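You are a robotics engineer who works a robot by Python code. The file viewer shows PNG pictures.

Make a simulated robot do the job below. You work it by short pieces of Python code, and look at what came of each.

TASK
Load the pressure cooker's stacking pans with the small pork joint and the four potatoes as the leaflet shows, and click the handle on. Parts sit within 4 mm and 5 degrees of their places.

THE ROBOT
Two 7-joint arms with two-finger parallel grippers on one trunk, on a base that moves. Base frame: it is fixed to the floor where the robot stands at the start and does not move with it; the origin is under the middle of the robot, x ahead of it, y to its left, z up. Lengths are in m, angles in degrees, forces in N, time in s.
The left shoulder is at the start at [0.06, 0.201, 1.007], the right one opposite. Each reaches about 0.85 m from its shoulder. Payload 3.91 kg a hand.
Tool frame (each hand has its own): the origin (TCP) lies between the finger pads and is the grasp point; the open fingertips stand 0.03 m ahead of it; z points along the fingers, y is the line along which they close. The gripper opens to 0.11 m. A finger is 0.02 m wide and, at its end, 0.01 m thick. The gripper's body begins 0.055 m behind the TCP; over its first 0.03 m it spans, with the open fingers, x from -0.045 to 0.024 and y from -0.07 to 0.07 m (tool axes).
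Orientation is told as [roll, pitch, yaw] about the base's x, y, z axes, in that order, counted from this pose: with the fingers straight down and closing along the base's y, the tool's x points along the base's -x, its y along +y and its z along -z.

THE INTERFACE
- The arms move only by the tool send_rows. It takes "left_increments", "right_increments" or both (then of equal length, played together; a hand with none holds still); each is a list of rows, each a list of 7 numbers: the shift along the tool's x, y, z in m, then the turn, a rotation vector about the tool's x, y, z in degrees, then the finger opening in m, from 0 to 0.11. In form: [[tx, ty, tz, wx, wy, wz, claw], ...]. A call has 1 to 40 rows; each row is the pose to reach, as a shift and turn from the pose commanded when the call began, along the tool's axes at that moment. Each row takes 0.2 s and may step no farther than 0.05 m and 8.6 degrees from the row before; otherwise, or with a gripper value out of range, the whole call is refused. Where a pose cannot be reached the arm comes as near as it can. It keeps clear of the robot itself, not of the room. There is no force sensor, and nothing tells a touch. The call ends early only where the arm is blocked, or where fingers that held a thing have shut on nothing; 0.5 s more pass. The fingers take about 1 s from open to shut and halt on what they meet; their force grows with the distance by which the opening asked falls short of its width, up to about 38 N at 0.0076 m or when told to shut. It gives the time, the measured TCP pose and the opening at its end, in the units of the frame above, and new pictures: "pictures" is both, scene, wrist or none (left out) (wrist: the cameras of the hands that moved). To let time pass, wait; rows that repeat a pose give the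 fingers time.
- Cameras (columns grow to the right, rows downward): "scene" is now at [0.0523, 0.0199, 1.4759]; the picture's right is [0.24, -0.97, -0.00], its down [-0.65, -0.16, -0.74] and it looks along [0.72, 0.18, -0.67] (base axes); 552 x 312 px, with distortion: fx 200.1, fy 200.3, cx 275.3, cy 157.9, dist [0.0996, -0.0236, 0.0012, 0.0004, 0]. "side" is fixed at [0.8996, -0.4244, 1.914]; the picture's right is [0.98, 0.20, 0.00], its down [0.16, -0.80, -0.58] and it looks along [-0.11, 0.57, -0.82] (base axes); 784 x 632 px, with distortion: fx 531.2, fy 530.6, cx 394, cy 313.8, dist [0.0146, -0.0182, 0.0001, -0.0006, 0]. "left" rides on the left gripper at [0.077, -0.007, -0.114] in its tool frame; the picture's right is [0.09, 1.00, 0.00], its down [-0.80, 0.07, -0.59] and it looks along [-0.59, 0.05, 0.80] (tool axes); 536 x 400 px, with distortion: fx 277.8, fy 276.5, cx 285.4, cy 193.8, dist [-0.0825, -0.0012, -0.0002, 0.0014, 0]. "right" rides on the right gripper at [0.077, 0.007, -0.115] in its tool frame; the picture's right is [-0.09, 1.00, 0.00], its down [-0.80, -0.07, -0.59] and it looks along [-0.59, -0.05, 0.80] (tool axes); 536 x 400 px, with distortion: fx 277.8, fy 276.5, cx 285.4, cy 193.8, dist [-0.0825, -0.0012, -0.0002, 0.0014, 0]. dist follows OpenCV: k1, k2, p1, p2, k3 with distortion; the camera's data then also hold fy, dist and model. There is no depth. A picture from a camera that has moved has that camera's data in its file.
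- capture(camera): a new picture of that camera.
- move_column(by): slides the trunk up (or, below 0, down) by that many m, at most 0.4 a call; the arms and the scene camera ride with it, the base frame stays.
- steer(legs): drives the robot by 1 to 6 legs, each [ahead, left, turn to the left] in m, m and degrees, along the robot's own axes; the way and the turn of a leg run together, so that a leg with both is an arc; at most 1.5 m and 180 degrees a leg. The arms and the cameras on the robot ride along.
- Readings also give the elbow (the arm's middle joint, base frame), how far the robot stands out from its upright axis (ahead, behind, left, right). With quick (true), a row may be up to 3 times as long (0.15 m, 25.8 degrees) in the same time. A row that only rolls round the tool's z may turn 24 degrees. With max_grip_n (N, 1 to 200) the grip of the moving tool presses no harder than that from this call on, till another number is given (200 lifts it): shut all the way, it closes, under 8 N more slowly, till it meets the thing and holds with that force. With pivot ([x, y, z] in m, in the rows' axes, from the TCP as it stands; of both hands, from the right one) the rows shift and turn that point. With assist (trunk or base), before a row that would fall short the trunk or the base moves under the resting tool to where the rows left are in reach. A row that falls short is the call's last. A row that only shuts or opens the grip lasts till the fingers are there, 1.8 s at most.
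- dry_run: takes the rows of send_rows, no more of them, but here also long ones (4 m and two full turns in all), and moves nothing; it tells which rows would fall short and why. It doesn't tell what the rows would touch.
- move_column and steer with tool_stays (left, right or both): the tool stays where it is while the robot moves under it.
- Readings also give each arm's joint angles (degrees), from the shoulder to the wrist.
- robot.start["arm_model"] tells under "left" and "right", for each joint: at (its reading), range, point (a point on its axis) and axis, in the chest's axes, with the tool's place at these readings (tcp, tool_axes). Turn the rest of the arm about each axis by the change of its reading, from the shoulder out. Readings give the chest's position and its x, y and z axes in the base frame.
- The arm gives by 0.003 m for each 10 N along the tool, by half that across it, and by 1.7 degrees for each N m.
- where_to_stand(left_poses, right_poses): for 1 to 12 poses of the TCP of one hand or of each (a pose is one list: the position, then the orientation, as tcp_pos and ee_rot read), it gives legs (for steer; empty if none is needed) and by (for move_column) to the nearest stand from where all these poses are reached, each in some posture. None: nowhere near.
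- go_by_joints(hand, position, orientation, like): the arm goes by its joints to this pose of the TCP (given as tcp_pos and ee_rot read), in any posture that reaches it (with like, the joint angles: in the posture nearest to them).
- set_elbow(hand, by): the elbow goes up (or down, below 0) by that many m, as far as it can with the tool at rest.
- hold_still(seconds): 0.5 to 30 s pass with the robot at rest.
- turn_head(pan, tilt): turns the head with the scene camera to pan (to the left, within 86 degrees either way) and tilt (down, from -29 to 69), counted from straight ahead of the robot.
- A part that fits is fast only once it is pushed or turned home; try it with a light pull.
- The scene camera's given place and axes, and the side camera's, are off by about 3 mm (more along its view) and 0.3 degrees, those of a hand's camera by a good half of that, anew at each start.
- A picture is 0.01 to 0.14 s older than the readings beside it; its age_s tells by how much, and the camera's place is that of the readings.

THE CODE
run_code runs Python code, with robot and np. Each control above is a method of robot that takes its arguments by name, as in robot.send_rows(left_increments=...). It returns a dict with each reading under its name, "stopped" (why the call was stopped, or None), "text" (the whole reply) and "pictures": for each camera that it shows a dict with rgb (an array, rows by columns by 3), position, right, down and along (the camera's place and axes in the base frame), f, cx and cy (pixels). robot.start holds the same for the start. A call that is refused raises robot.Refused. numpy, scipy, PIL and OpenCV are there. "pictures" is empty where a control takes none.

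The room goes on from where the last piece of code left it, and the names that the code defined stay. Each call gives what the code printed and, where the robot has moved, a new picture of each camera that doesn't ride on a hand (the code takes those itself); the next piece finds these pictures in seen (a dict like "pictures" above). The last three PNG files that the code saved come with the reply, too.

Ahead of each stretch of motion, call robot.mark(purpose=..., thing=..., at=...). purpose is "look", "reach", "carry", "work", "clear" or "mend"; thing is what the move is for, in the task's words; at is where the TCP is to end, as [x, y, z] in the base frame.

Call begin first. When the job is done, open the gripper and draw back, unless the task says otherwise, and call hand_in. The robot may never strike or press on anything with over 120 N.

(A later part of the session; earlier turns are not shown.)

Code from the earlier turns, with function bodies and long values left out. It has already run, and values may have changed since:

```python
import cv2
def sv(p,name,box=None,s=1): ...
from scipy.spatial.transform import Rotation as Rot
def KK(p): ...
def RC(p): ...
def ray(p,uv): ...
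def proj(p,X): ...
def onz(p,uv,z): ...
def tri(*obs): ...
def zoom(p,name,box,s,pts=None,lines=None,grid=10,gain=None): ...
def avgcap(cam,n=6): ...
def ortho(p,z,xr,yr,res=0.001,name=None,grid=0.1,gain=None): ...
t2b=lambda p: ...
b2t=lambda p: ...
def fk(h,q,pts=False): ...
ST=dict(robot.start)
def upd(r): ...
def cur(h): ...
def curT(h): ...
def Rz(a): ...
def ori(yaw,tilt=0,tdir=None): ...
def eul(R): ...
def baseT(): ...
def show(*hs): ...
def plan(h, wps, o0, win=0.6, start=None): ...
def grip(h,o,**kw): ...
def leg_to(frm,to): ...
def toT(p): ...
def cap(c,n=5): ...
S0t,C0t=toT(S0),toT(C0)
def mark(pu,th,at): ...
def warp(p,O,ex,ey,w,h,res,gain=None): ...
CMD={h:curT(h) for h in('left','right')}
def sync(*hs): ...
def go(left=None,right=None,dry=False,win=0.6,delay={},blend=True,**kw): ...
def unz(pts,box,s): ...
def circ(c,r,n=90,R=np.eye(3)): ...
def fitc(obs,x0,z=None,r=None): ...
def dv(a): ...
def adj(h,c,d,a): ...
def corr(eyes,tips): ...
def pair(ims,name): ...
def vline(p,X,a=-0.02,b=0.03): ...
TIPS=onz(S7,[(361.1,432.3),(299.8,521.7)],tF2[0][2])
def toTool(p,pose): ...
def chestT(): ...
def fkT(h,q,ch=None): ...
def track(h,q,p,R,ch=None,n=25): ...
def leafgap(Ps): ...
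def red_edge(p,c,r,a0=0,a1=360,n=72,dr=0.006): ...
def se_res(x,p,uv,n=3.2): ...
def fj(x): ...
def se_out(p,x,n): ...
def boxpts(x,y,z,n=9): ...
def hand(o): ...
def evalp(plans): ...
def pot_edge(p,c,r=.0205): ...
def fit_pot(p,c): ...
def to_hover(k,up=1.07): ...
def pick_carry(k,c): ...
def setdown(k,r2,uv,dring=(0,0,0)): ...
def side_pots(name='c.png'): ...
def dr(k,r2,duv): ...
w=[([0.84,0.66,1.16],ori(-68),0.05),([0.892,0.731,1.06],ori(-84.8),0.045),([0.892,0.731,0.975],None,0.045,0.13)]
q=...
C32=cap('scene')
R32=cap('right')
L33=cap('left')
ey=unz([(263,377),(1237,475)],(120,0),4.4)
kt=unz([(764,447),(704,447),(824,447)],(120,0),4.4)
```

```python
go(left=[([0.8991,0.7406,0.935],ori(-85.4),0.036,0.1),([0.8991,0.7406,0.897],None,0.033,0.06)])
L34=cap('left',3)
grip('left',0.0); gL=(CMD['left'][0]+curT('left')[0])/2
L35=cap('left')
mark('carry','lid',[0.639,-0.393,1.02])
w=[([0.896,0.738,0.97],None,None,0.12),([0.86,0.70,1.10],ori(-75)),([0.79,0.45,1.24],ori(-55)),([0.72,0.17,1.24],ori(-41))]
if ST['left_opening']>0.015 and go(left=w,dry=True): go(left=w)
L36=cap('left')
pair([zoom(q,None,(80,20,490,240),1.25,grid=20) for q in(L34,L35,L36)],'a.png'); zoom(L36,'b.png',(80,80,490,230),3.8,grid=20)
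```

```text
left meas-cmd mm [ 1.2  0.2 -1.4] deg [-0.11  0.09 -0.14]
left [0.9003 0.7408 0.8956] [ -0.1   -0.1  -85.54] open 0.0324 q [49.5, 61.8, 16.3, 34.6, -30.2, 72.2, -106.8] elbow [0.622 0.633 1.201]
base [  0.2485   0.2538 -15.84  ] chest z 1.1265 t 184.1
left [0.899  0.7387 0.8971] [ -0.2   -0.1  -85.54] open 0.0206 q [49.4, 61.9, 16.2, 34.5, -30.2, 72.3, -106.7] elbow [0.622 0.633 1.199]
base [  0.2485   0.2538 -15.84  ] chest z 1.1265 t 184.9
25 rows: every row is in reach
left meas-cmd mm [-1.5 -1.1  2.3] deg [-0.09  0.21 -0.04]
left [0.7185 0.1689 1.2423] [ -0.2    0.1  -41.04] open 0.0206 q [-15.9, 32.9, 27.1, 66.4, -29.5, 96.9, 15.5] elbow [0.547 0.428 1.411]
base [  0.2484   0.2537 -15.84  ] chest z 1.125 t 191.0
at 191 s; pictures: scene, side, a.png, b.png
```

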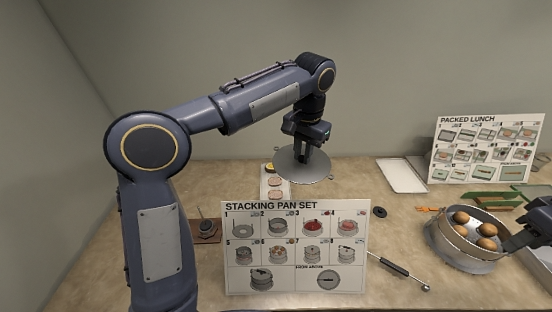

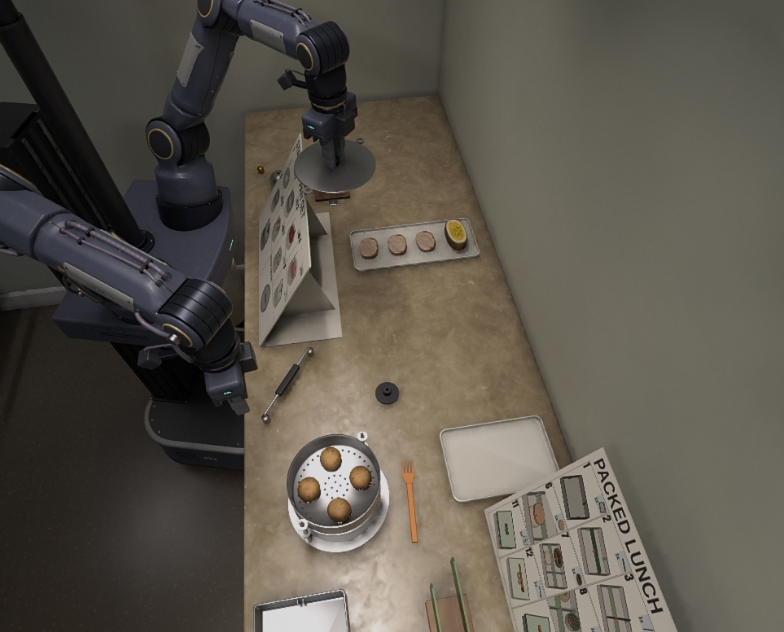

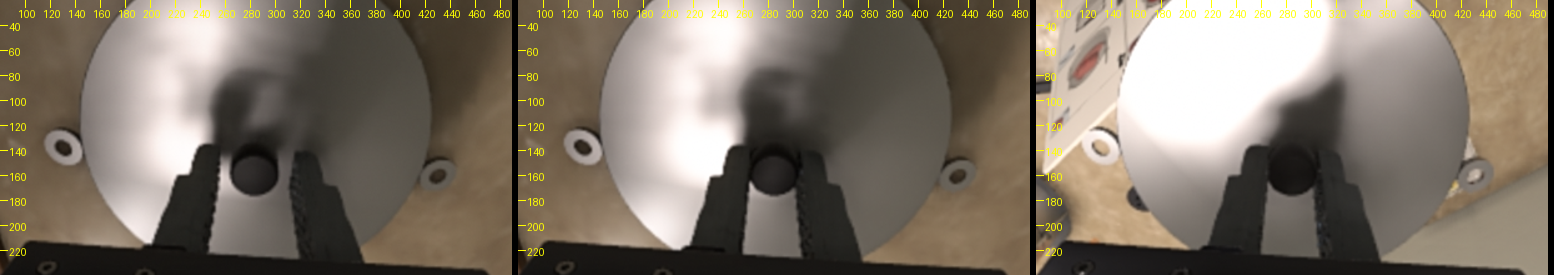

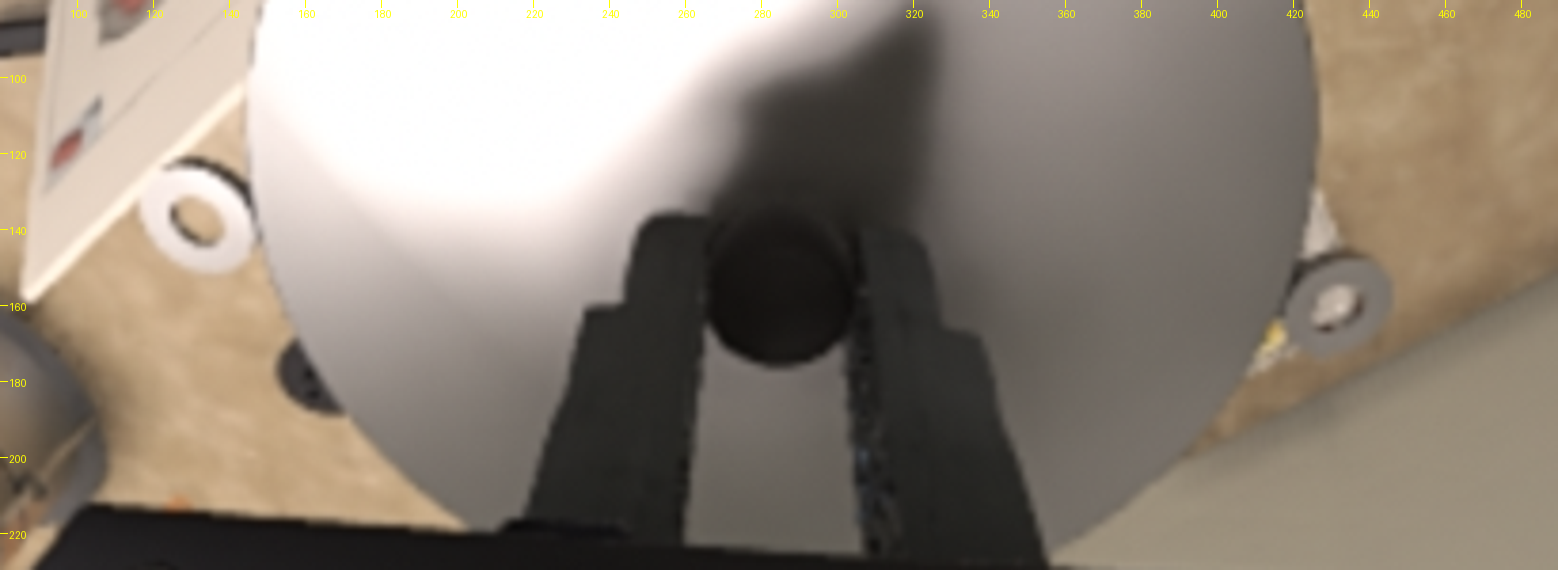

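```python
upd(robot.steer(legs=[leg_to(baseT(),[0.238,-0.11,-15.8])])); sync(); show()
w=[([0.639,-0.393,1.13],ori(-40.6)),([0.639,-0.393,1.058],None,None,0.1)]
q=track('left',ST['left_joint angles'],[0.639,-0.393,1.02],ori(-40.6)); Ps=fkT('left',q)[2]; print(q.round(),Ps[3],leafgap(Ps))
if not ST['stopped'] and leafgap(Ps)>0.1 and go(left=w,dry=True): go(left=w)
L37=cap('left');S37=cap('side');C37=cap('scene')
pair([zoom(L37,None,(105,85,185,165),9),zoom(L37,None,(380,105,460,185),9)],'a.png'); zoom(S37,'b.png',(275,410,400,560),7); zoom(L37,'c.png',(80,0,490,240),3,grid=20)
```

```text
left [ 0.7053 -0.1922  1.2402] [  0.     0.1  -41.64] open 0.0206 q [-15.9, 33.0, 27.0, 66.4, -29.5, 96.9, 15.5] elbow [0.535 0.07  1.409]
right [ 0.4956 -0.642   1.1593] [ 0.2  -0.2   7.86] open 0.0458 q [31.6, 9.5, 9.9, 85.3, -20.3, 78.2, -43.3] elbow [ 0.244 -0.465  1.43 ]
base [  0.234   -0.1083 -16.54  ] chest z 1.1255 t 193.6
[-32.  65.  23.  63. -36.  73.  37.] [ 0.5737 -0.1014  1.3146] 0.1895667975819383
13 rows: every row is in reach
left meas-cmd mm [-0.2  1.3  0.1] deg [ 0.1  -0.35  0.16]
left [ 0.6388 -0.3917  1.0581] [  0.3   -0.2  -40.44] open 0.0206 q [-32.7, 62.3, 23.6, 60.9, -35.4, 78.0, 36.2] elbow [ 0.565 -0.091  1.328]
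base [  0.234   -0.1082 -16.54  ] chest z 1.1259 t 196.7
at 197 s; pictures: scene, side, a.png, b.png, c.png
```

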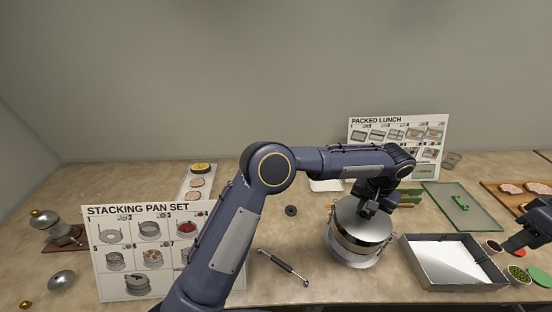

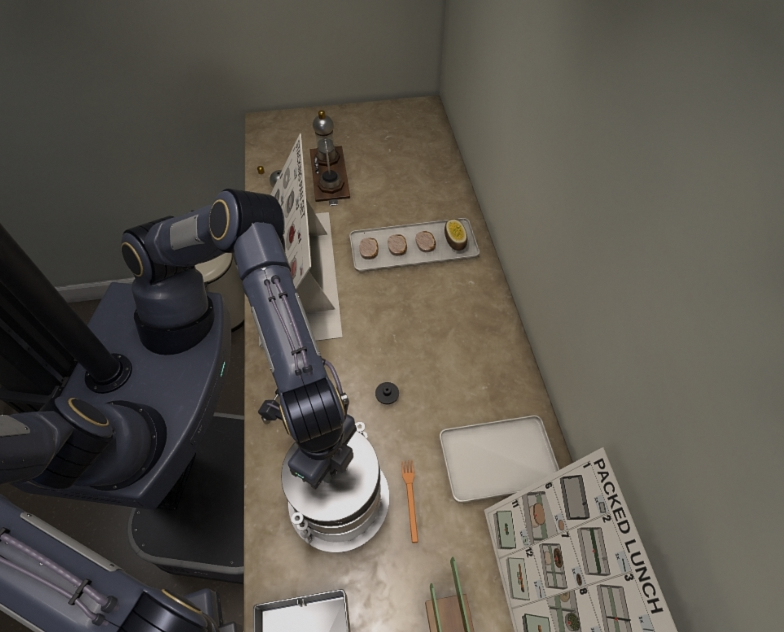

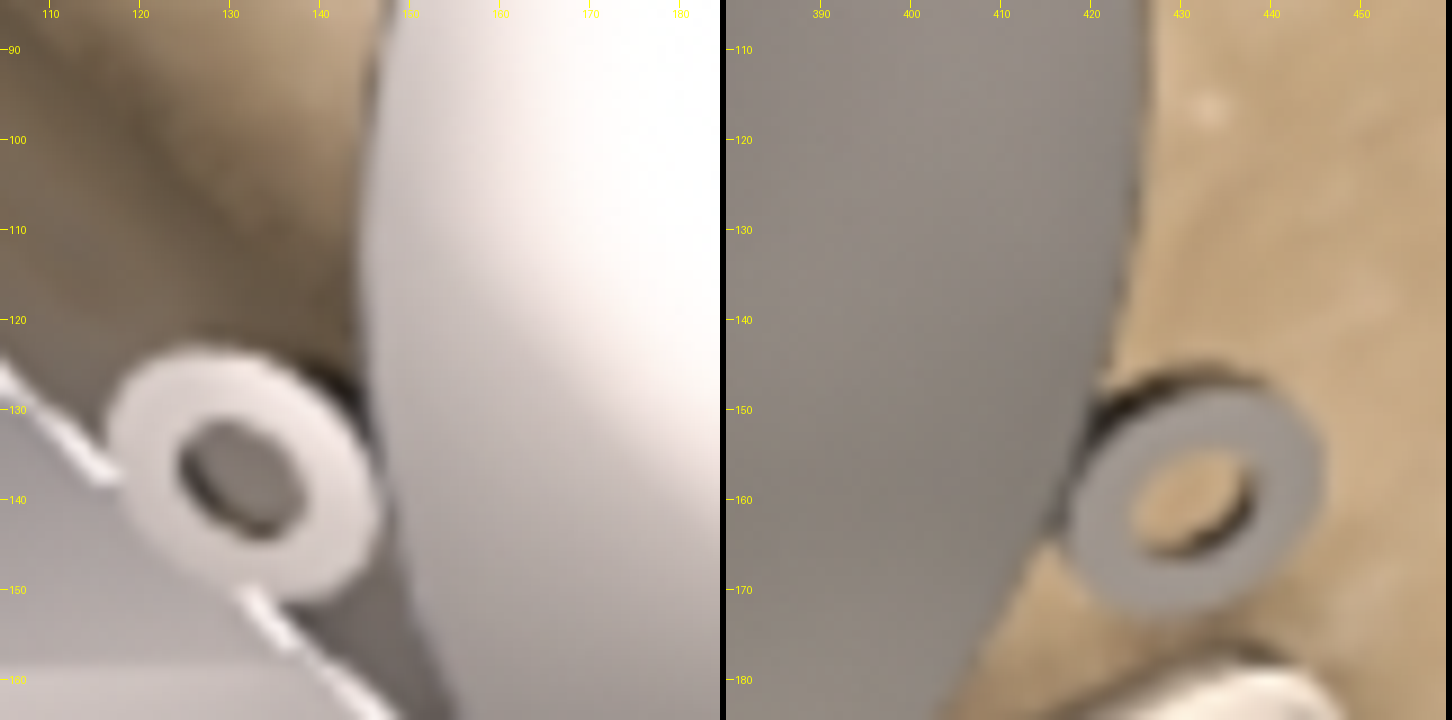

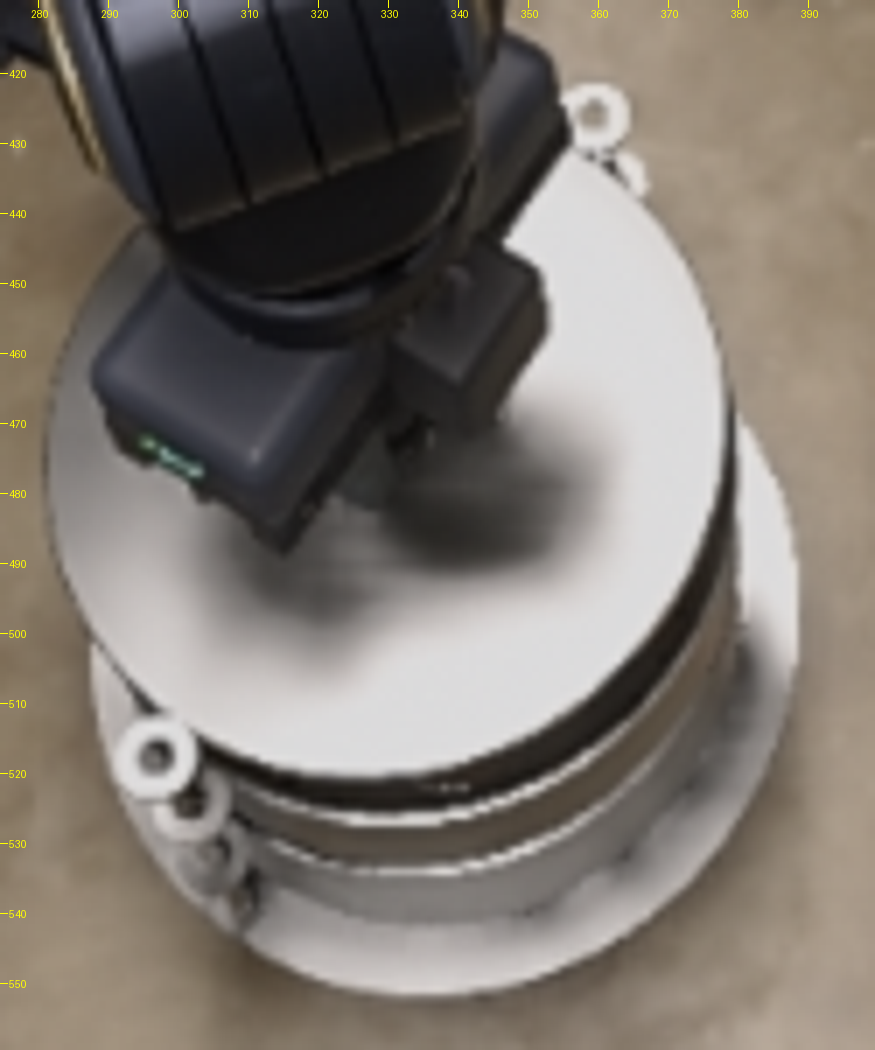

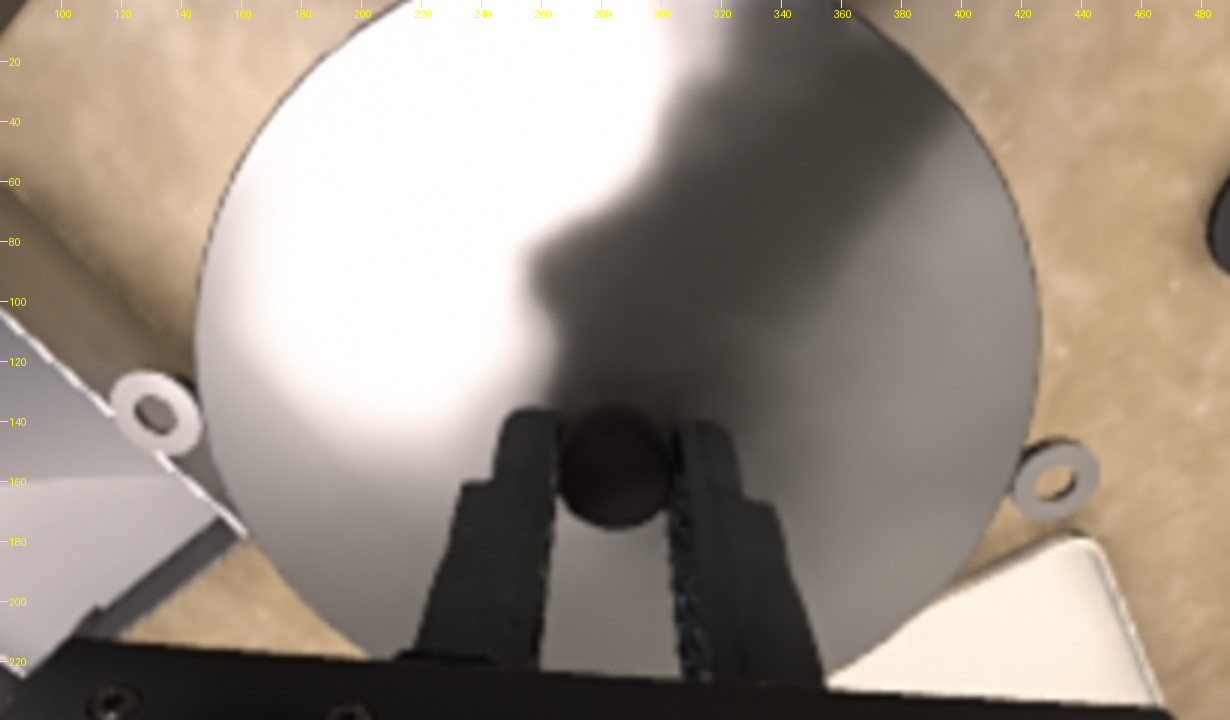

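```python
def ring_c(p,uv,z):
    A=p['rgb'].astype(np.float32).mean(2); X=onz(p,uv,z); best=None
    def sc(d):
        c=X+[d[0],d[1],0]; f=lambda r:np.mean(np.clip(cv2.remap(A,*[proj(p,circ(c,r,40))[:,i][None].astype(np.float32) for i in(0,1)],cv2.INTER_CUBIC),150,215))
        return -(f(.0052)+f(.0088)-f(.0036)-f(.0104)+f(.007))
    g=[(a,b) for a in np.arange(-.002,.00201,.0002) for b in np.arange(-.002,.00201,.0002)]; d=min(g,key=sc); return X+[d[0],d[1],0]
e=np.array([ring_c(S37,uv,1.024) for uv in[(359.4,425.9),(296.7,517.6)]]); print(proj(S37,e),e-TIPS)
c=corr(e,TIPS); print(c)
p,R=adj('left',*c)
go(left=[(p+[0,0,-0.015],R,None,0.03)],blend=False,win=0.3)
L38=cap('left');S38=cap('side');C38=cap('scene')
T2=TIPS.copy();T2[:,2]=1.009
e=np.array([ring_c(S38,uv,1.009) for uv in proj(S38,T2)]); print(proj(S38,e),e-TIPS)
pair([zoom(L38,None,(105,85,185,165),8),zoom(L38,None,(380,105,460,185),8)],'a.png')
pair([zoom(S38,None,(346,415,376,445),20,grid=5,pts=proj(S38,T2)),zoom(S38,None,(284,505,314,535),20,grid=5,pts=proj(S38,T2))],'b.png')
```

```text
[[359.2886 425.9167]
 [296.7    517.6   ]] [[-0.0018  0.0013  0.0264]
 [-0.0012 -0.      0.0264]]
(array([ 0.6351, -0.3939,  1.024 ]), array([ 0.0015, -0.0007,  0.    ]), np.float64(-0.4036097125056699))
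left meas-cmd mm [-0.1  0.2  0. ] deg [-0.01 -0.18  0.02]
left [ 0.6403 -0.3929  1.0431] [  0.2   -0.2  -40.94] open 0.0206 q [-32.3, 63.4, 23.1, 61.7, -35.8, 76.2, 35.9] elbow [ 0.567 -0.097  1.323]
base [  0.234   -0.1082 -16.54  ] chest z 1.1259 t 198.0
[[360.8914 429.785 ]
 [298.4214 519.9593]] [[ 0.0002 -0.      0.0114]
 [-0.0006  0.      0.0114]]
at 198 s; pictures: scene, side, a.png, b.png
```

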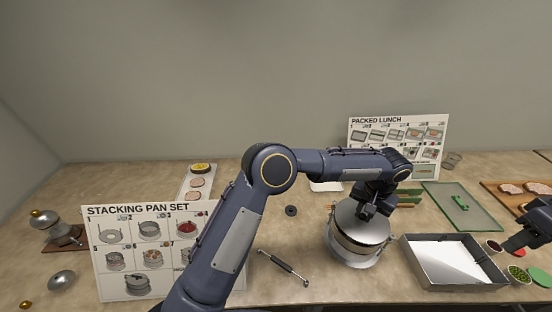

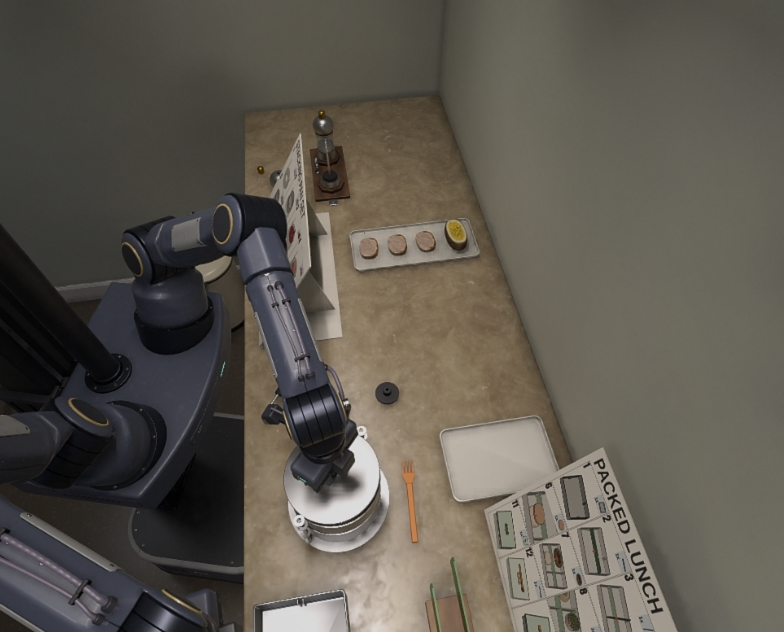

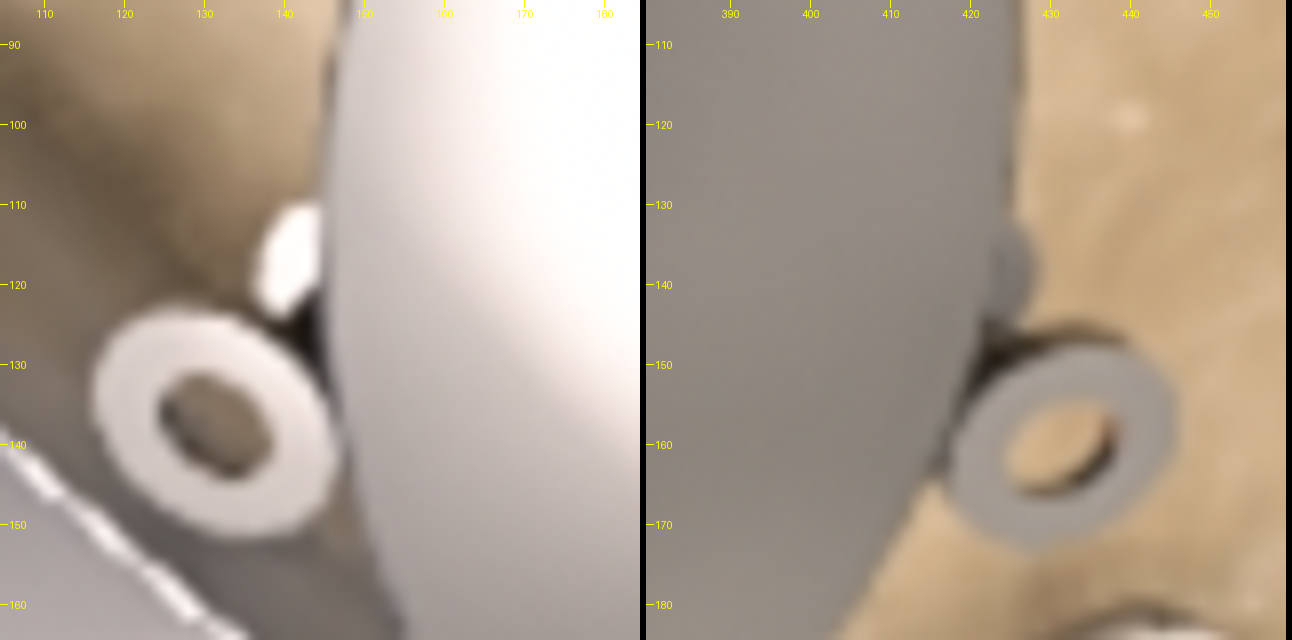

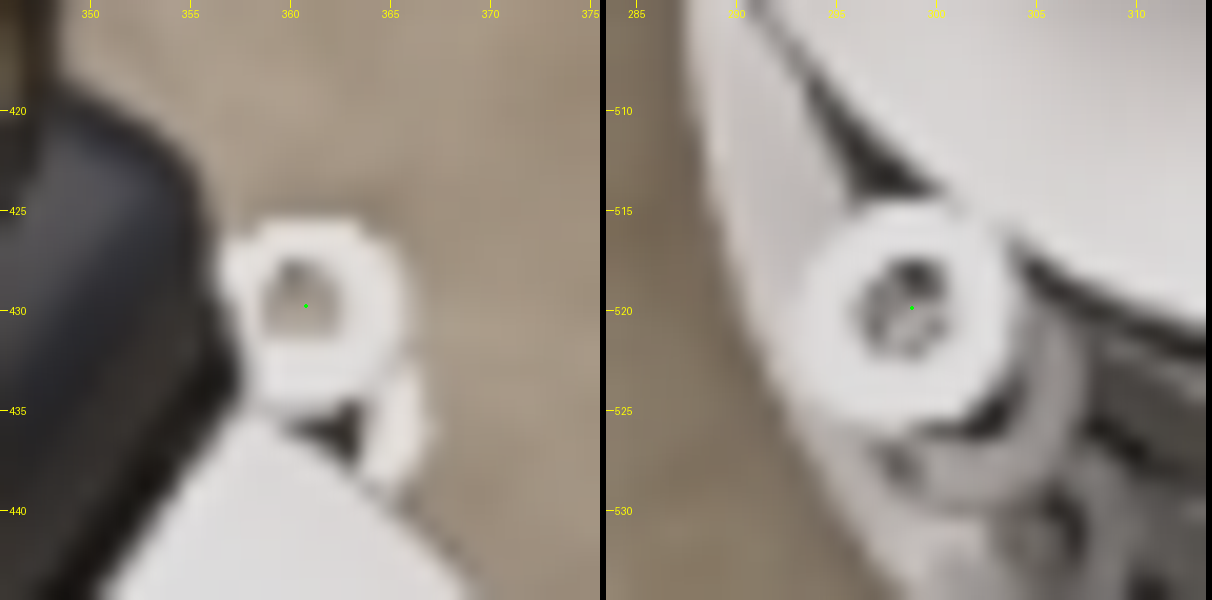

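```python
p,R=CMD['left']
go(left=[([p[0]+0.0003,p[1],1.0182],None,None,0.025)],blend=False,win=0.3)
L39=cap('left');S39=cap('side');C39=cap('scene')
pair([zoom(L39,None,(105,95,185,175),8),zoom(L39,None,(385,115,465,195),8)],'a.png')
pair([zoom(S39,None,(275,420,400,560),6),zoom(C39,None,(315,185,400,275),9)],'b.png')
```

```text
left meas-cmd mm [ 0.5 -0.9  1.4] deg [-0.1   0.17  0.02]
left [ 0.6412 -0.3939  1.0196] [ -0.1    0.   -40.94] open 0.0206 q [-31.7, 65.0, 22.4, 62.9, -36.2, 73.3, 36.2] elbow [ 0.572 -0.1    1.316]
base [  0.234   -0.1082 -16.54  ] chest z 1.126 t 199.9
at 200 s; pictures: scene, side, a.png, b.png
```

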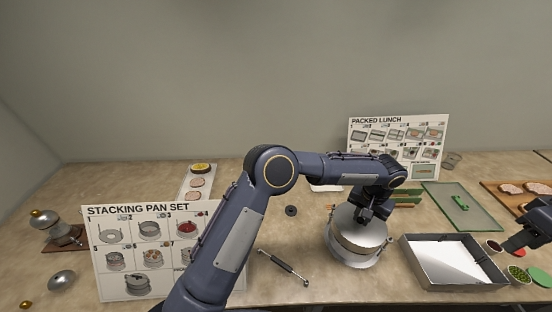

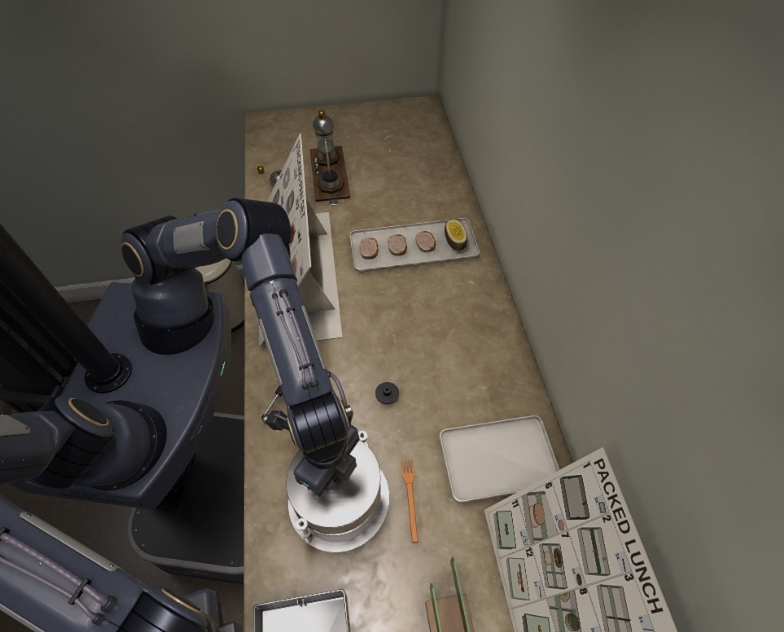

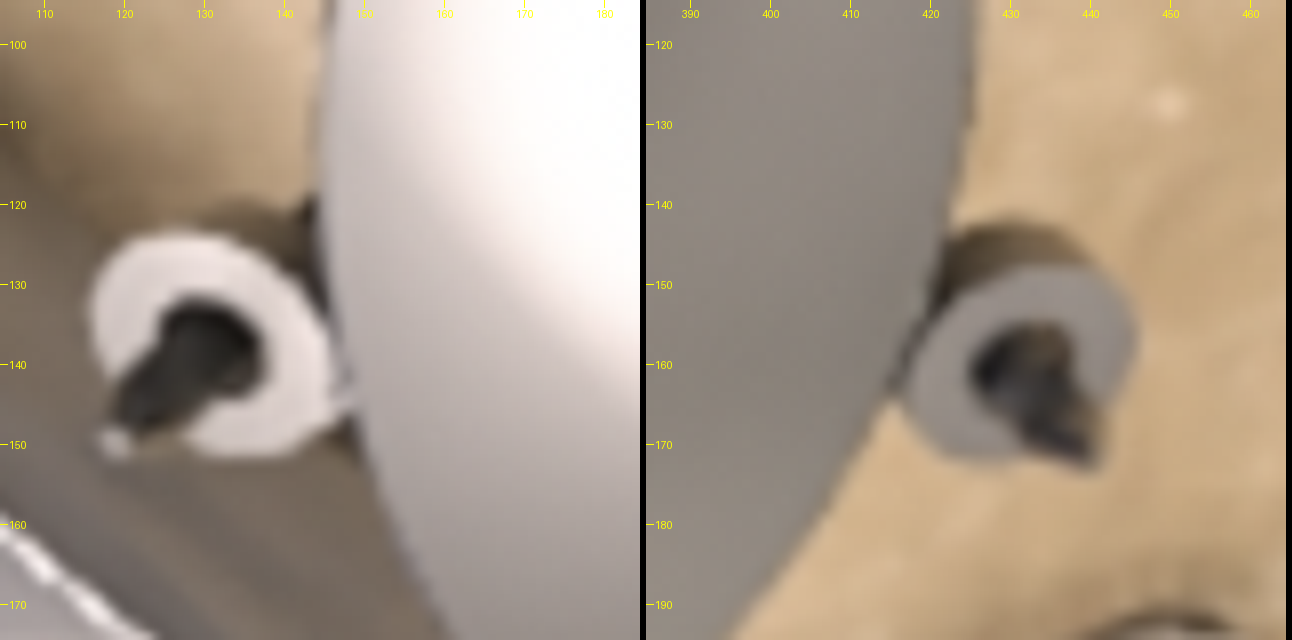

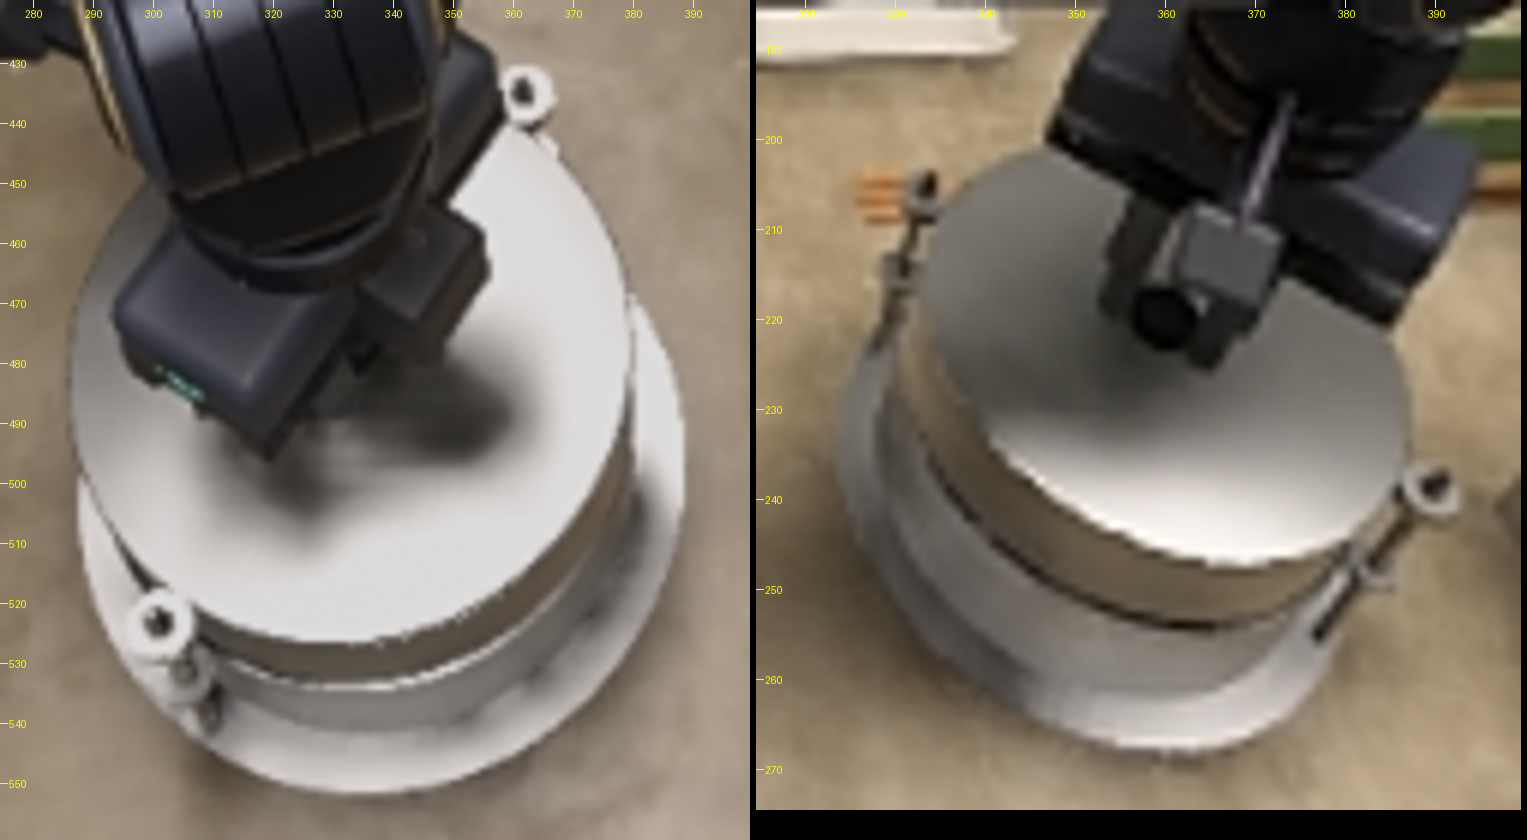

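```python
gs=tri((S0t,unz((409,492),(250,335),11)),(R32,unz((357,515),(330,20),6)),(C0t,(294.4,180.6))); print('grip top',gs)
mark('clear','lid',[0.74,-0.21,1.065])
grip('left',0.04)
p,R=CMD['left']
wl=[(p+[0,0,0.055],None,0.05,0.13),([0.70,-0.29,1.10],ori(-78,22),0.07),([0.74,-0.21,1.065],ori(-106,44),0.085)]
q=ST['left_joint angles']
for x in wl[1:]:
    q=track('left',q,x[0],x[1]); Ps=fkT('left',q)[2]; print(q.round(),Ps[3],Ps[5],leafgap(Ps))
wr=[([0.53,-0.30,1.12],ori(45),0.045),([0.556,-0.134,1.04],ori(55.5),0.04),([0.556,-0.134,0.985],None,0.04,0.12)]
q=ST['right_joint angles']
for x in wr[:2]+[([0.556,-0.134,0.9],ori(55.5)),([0.64,-0.393,1.03],ori(49.3))]:
    q=track('right',q,x[0],x[1]); Ps=fkT('right',q)[2]; print(q.round(),Ps[3],leafgap(Ps))
go(left=wl,right=wr,delay={'right':7},dry=True)
```

```text
grip top (array([ 0.5539, -0.1338,  0.8941]), [array([ 0.6, -0.8]), array([ 0.2, -0.4]), array([0.4, 0.2])])
left [ 0.6394 -0.3929  1.0189] [ -0.1    0.1  -40.94] open 0.0396 q [-31.7, 65.0, 22.3, 63.2, -36.2, 73.2, 36.3] elbow [ 0.572 -0.1    1.316]
base [  0.234   -0.1082 -16.54  ] chest z 1.1259 t 200.9
[ -5.  42.  38.  88. -39.  54.  -8.] [0.5883 0.0716 1.3681] [ 0.684  -0.2149  1.2901] 0.20697008959817786
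[ 31.  54.  61.  90. -28.  52. -60.] [0.6332 0.1976 1.2643] [ 0.7792 -0.0731  1.2125] 0.12763239580330515
[  0.  13.  35. 114. -25.  69. -15.] [ 0.2774 -0.4465  1.4351] 0.3571386472791501
[-23.  41.  34. 107. -39.  61.   8.] [ 0.4331 -0.3787  1.3947] 0.18240826217560385
[-26.  58.  21. 111. -55.  42.  19.] [ 0.5006 -0.334   1.338 ] 0.13983031998759132
[ 10.  34.  28.  99. -39.  63. -29.] [ 0.3803 -0.4897  1.3785] 0.38378771849657634
26 rows: every row is in reach
at 201 s; pictures: scene, side
```

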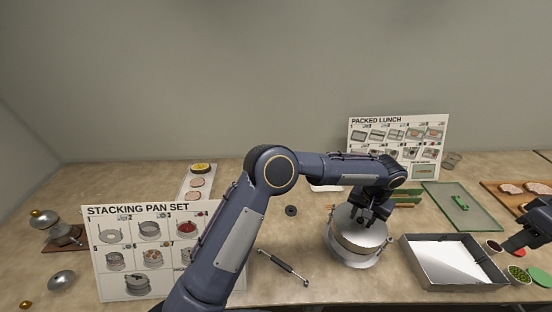

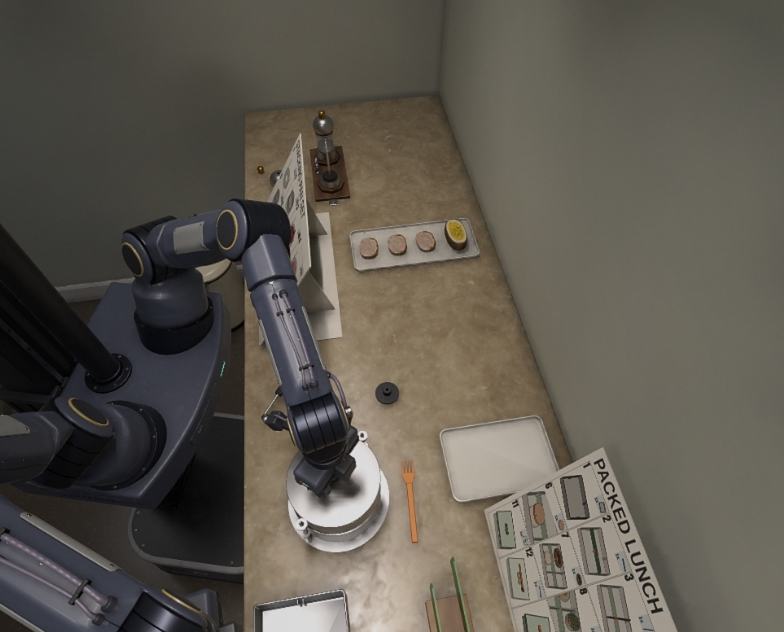

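```python
wl[2]=([0.74,-0.21,1.072],ori(-106,42),0.085)
mark('reach','handle',[0.556,-0.134,0.905])
go(left=wl,right=wr,delay={'right':7})
R40=cap('right');L40=cap('left');S40=cap('side');C40=cap('scene')
zoom(R40,'a.png',(180,0,400,230),5); zoom(L40,'b.png',(190,60,380,220),7)
```

```text
left meas-cmd mm [-0.1 -0.7  0.8] deg [-0.17  0.13  0.19]
right meas-cmd mm [ 1.1  1.  -1.1] deg [-0.14 -0.03  0.16]
left [ 0.7399 -0.2107  1.0728] [  -0.1   -42.2  -105.74] open 0.0859 q [29.0, 51.7, 59.3, 89.8, -26.8, 53.4, -59.5] elbow [0.631 0.19  1.28 ]
right [ 0.5571 -0.133   0.9839] [-0.1   0.1  55.66] open 0.0415 q [-24.8, 46.6, 28.7, 110.7, -44.3, 53.0, 11.6] elbow [ 0.458 -0.357  1.377]
base [  0.234   -0.1082 -16.54  ] chest z 1.1254 t 207.3
at 207 s; pictures: scene, side, a.png, b.png
```

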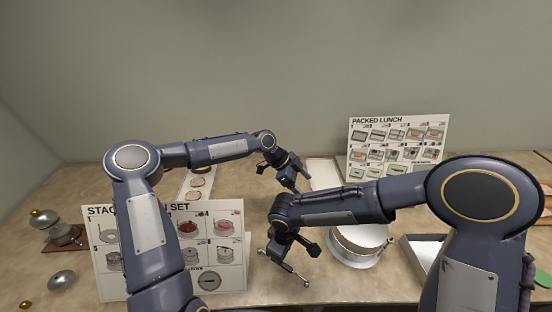

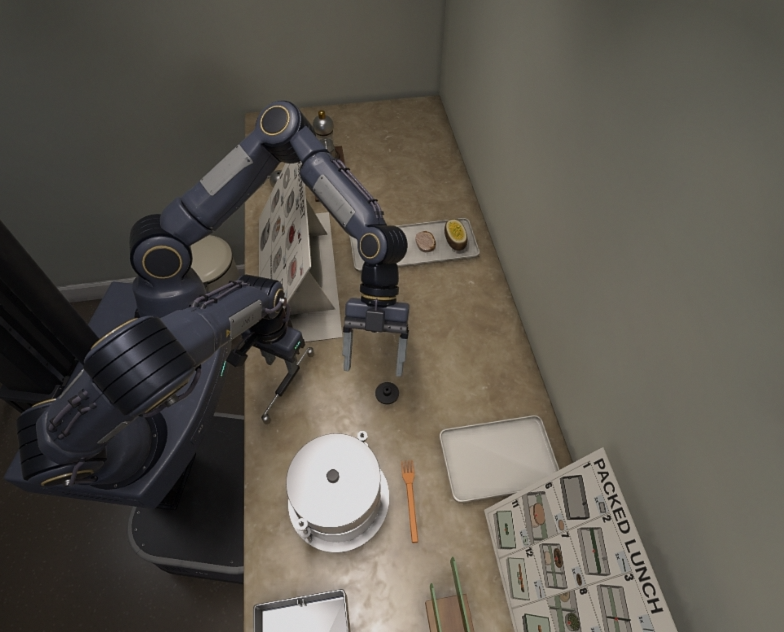

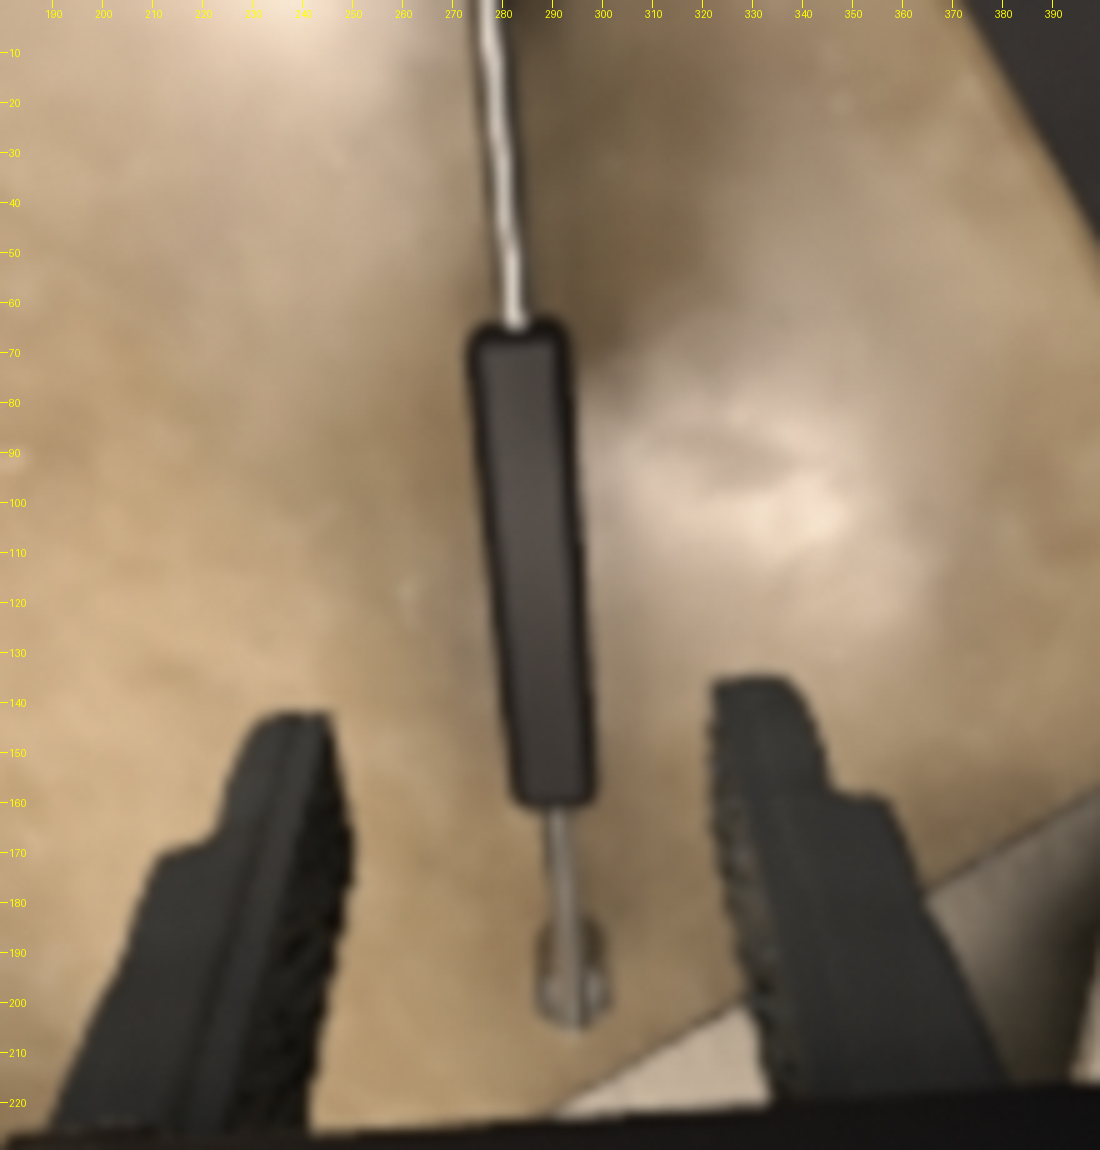

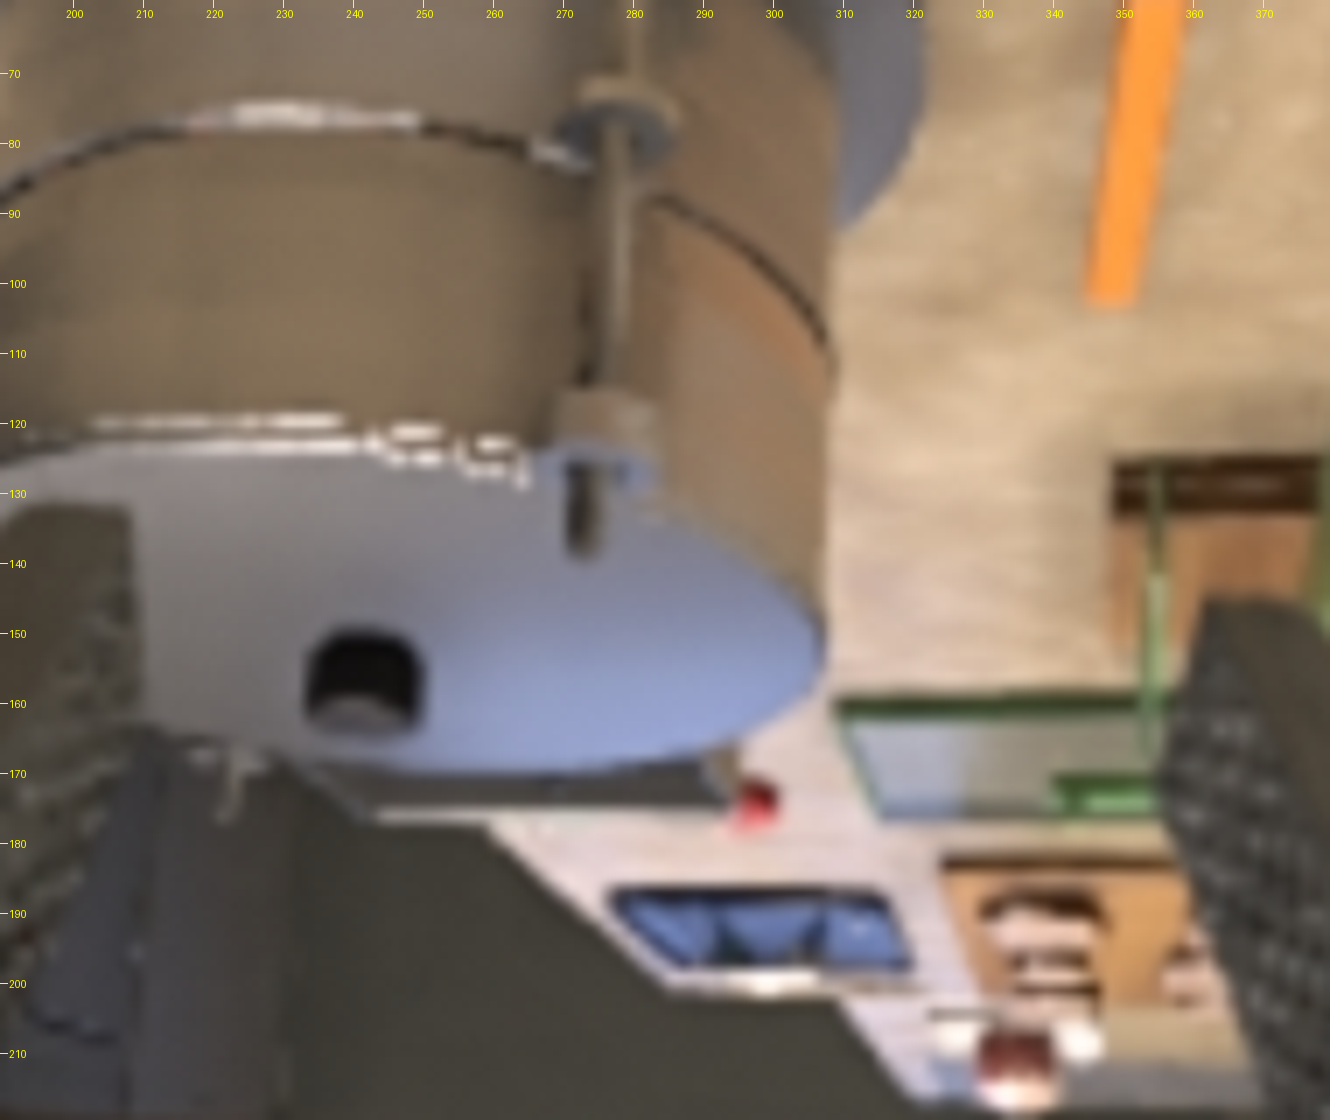

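```python
g=unz([(516,343),(555,801),(468,400),(574,400)],(180,0),5)
for z in(.890,.894,.898):
    e=onz(R40,g,z); print(z,e[:2].mean(0),np.linalg.norm(e[1]-e[0]),np.degrees(np.arctan2(*(e[1]-e[0])[[1,0]])),np.linalg.norm(e[3]-e[2]))
gs=unz([(507,337),(302,640)],(250,335),11)
for z in(.890,.894):
    e=onz(S0t,gs,z); print('S',z,e.mean(0),np.linalg.norm(e[1]-e[0]),np.degrees(np.arctan2(*(e[0]-e[1])[[1,0]])))
print('cap near-bottom edge',onz(R40,unz((567,911),(180,0),5),.861),'cap width',np.linalg.norm(np.diff(onz(R40,unz([(536,990),(611,987)],(180,0),5),.878),axis=0)))
def handle_lines(p,c,yaw,hc=.018,rc=.0072,tilt=0):
    R=Rz(yaw)@Rot.from_euler('y',tilt,degrees=True).as_matrix(); L=[]
    for s in(1,-1):
        for z in(0,hc): L.append(circ([s*.0912,0,z],rc,30))
    L.append(np.array([[-.0912,0,hc],[-.0912,0,.028],[.0912,0,.028],[.0912,0,hc]]))
    L.append(np.array([[-.04,-.007,.033],[.04,-.007,.033],[.04,.007,.033],[-.04,.007,.033],[-.04,-.007,.033]]))
    return [proj(p,l@R.T+c) for l in L]
pair([zoom(S0t,None,(250,335,330,430),10,lines=handle_lines(S0t,np.array([0.5527,-0.1345,.8595]),55.3)),zoom(R40,None,(240,0,340,230),4.1,lines=handle_lines(R40,np.array([0.5555,-0.1315,.861]),55.3))],'a.png')
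zoom(C37,'b.png',(250,238,320,295),16,lines=handle_lines(C37,np.array([0.555,-0.132,.861]),55.3))
print(CMD['right'][0])
```

```text
0.89 [ 0.5584 -0.1295  0.89  ] 0.07519246320910691 55.42278263795609 0.015399870489666926
0.894 [ 0.5574 -0.1307  0.894 ] 0.07375749253717738 55.42278263795609 0.015105979831467279
0.898 [ 0.5564 -0.1319  0.898 ] 0.07232252186524787 55.42278263795609 0.014812089173267439
S 0.89 [ 0.5514 -0.1317  0.89  ] 0.07475799766921451 55.15509006249069
S 0.894 [ 0.552 -0.134  0.894] 0.0744659742408191 55.155090062490636
cap near-bottom edge [ 0.6041 -0.0639  0.861 ] cap width 0.014991196788397661
[ 0.5566 -0.1335  0.9845]
at 207 s; pictures: a.png, b.png
```

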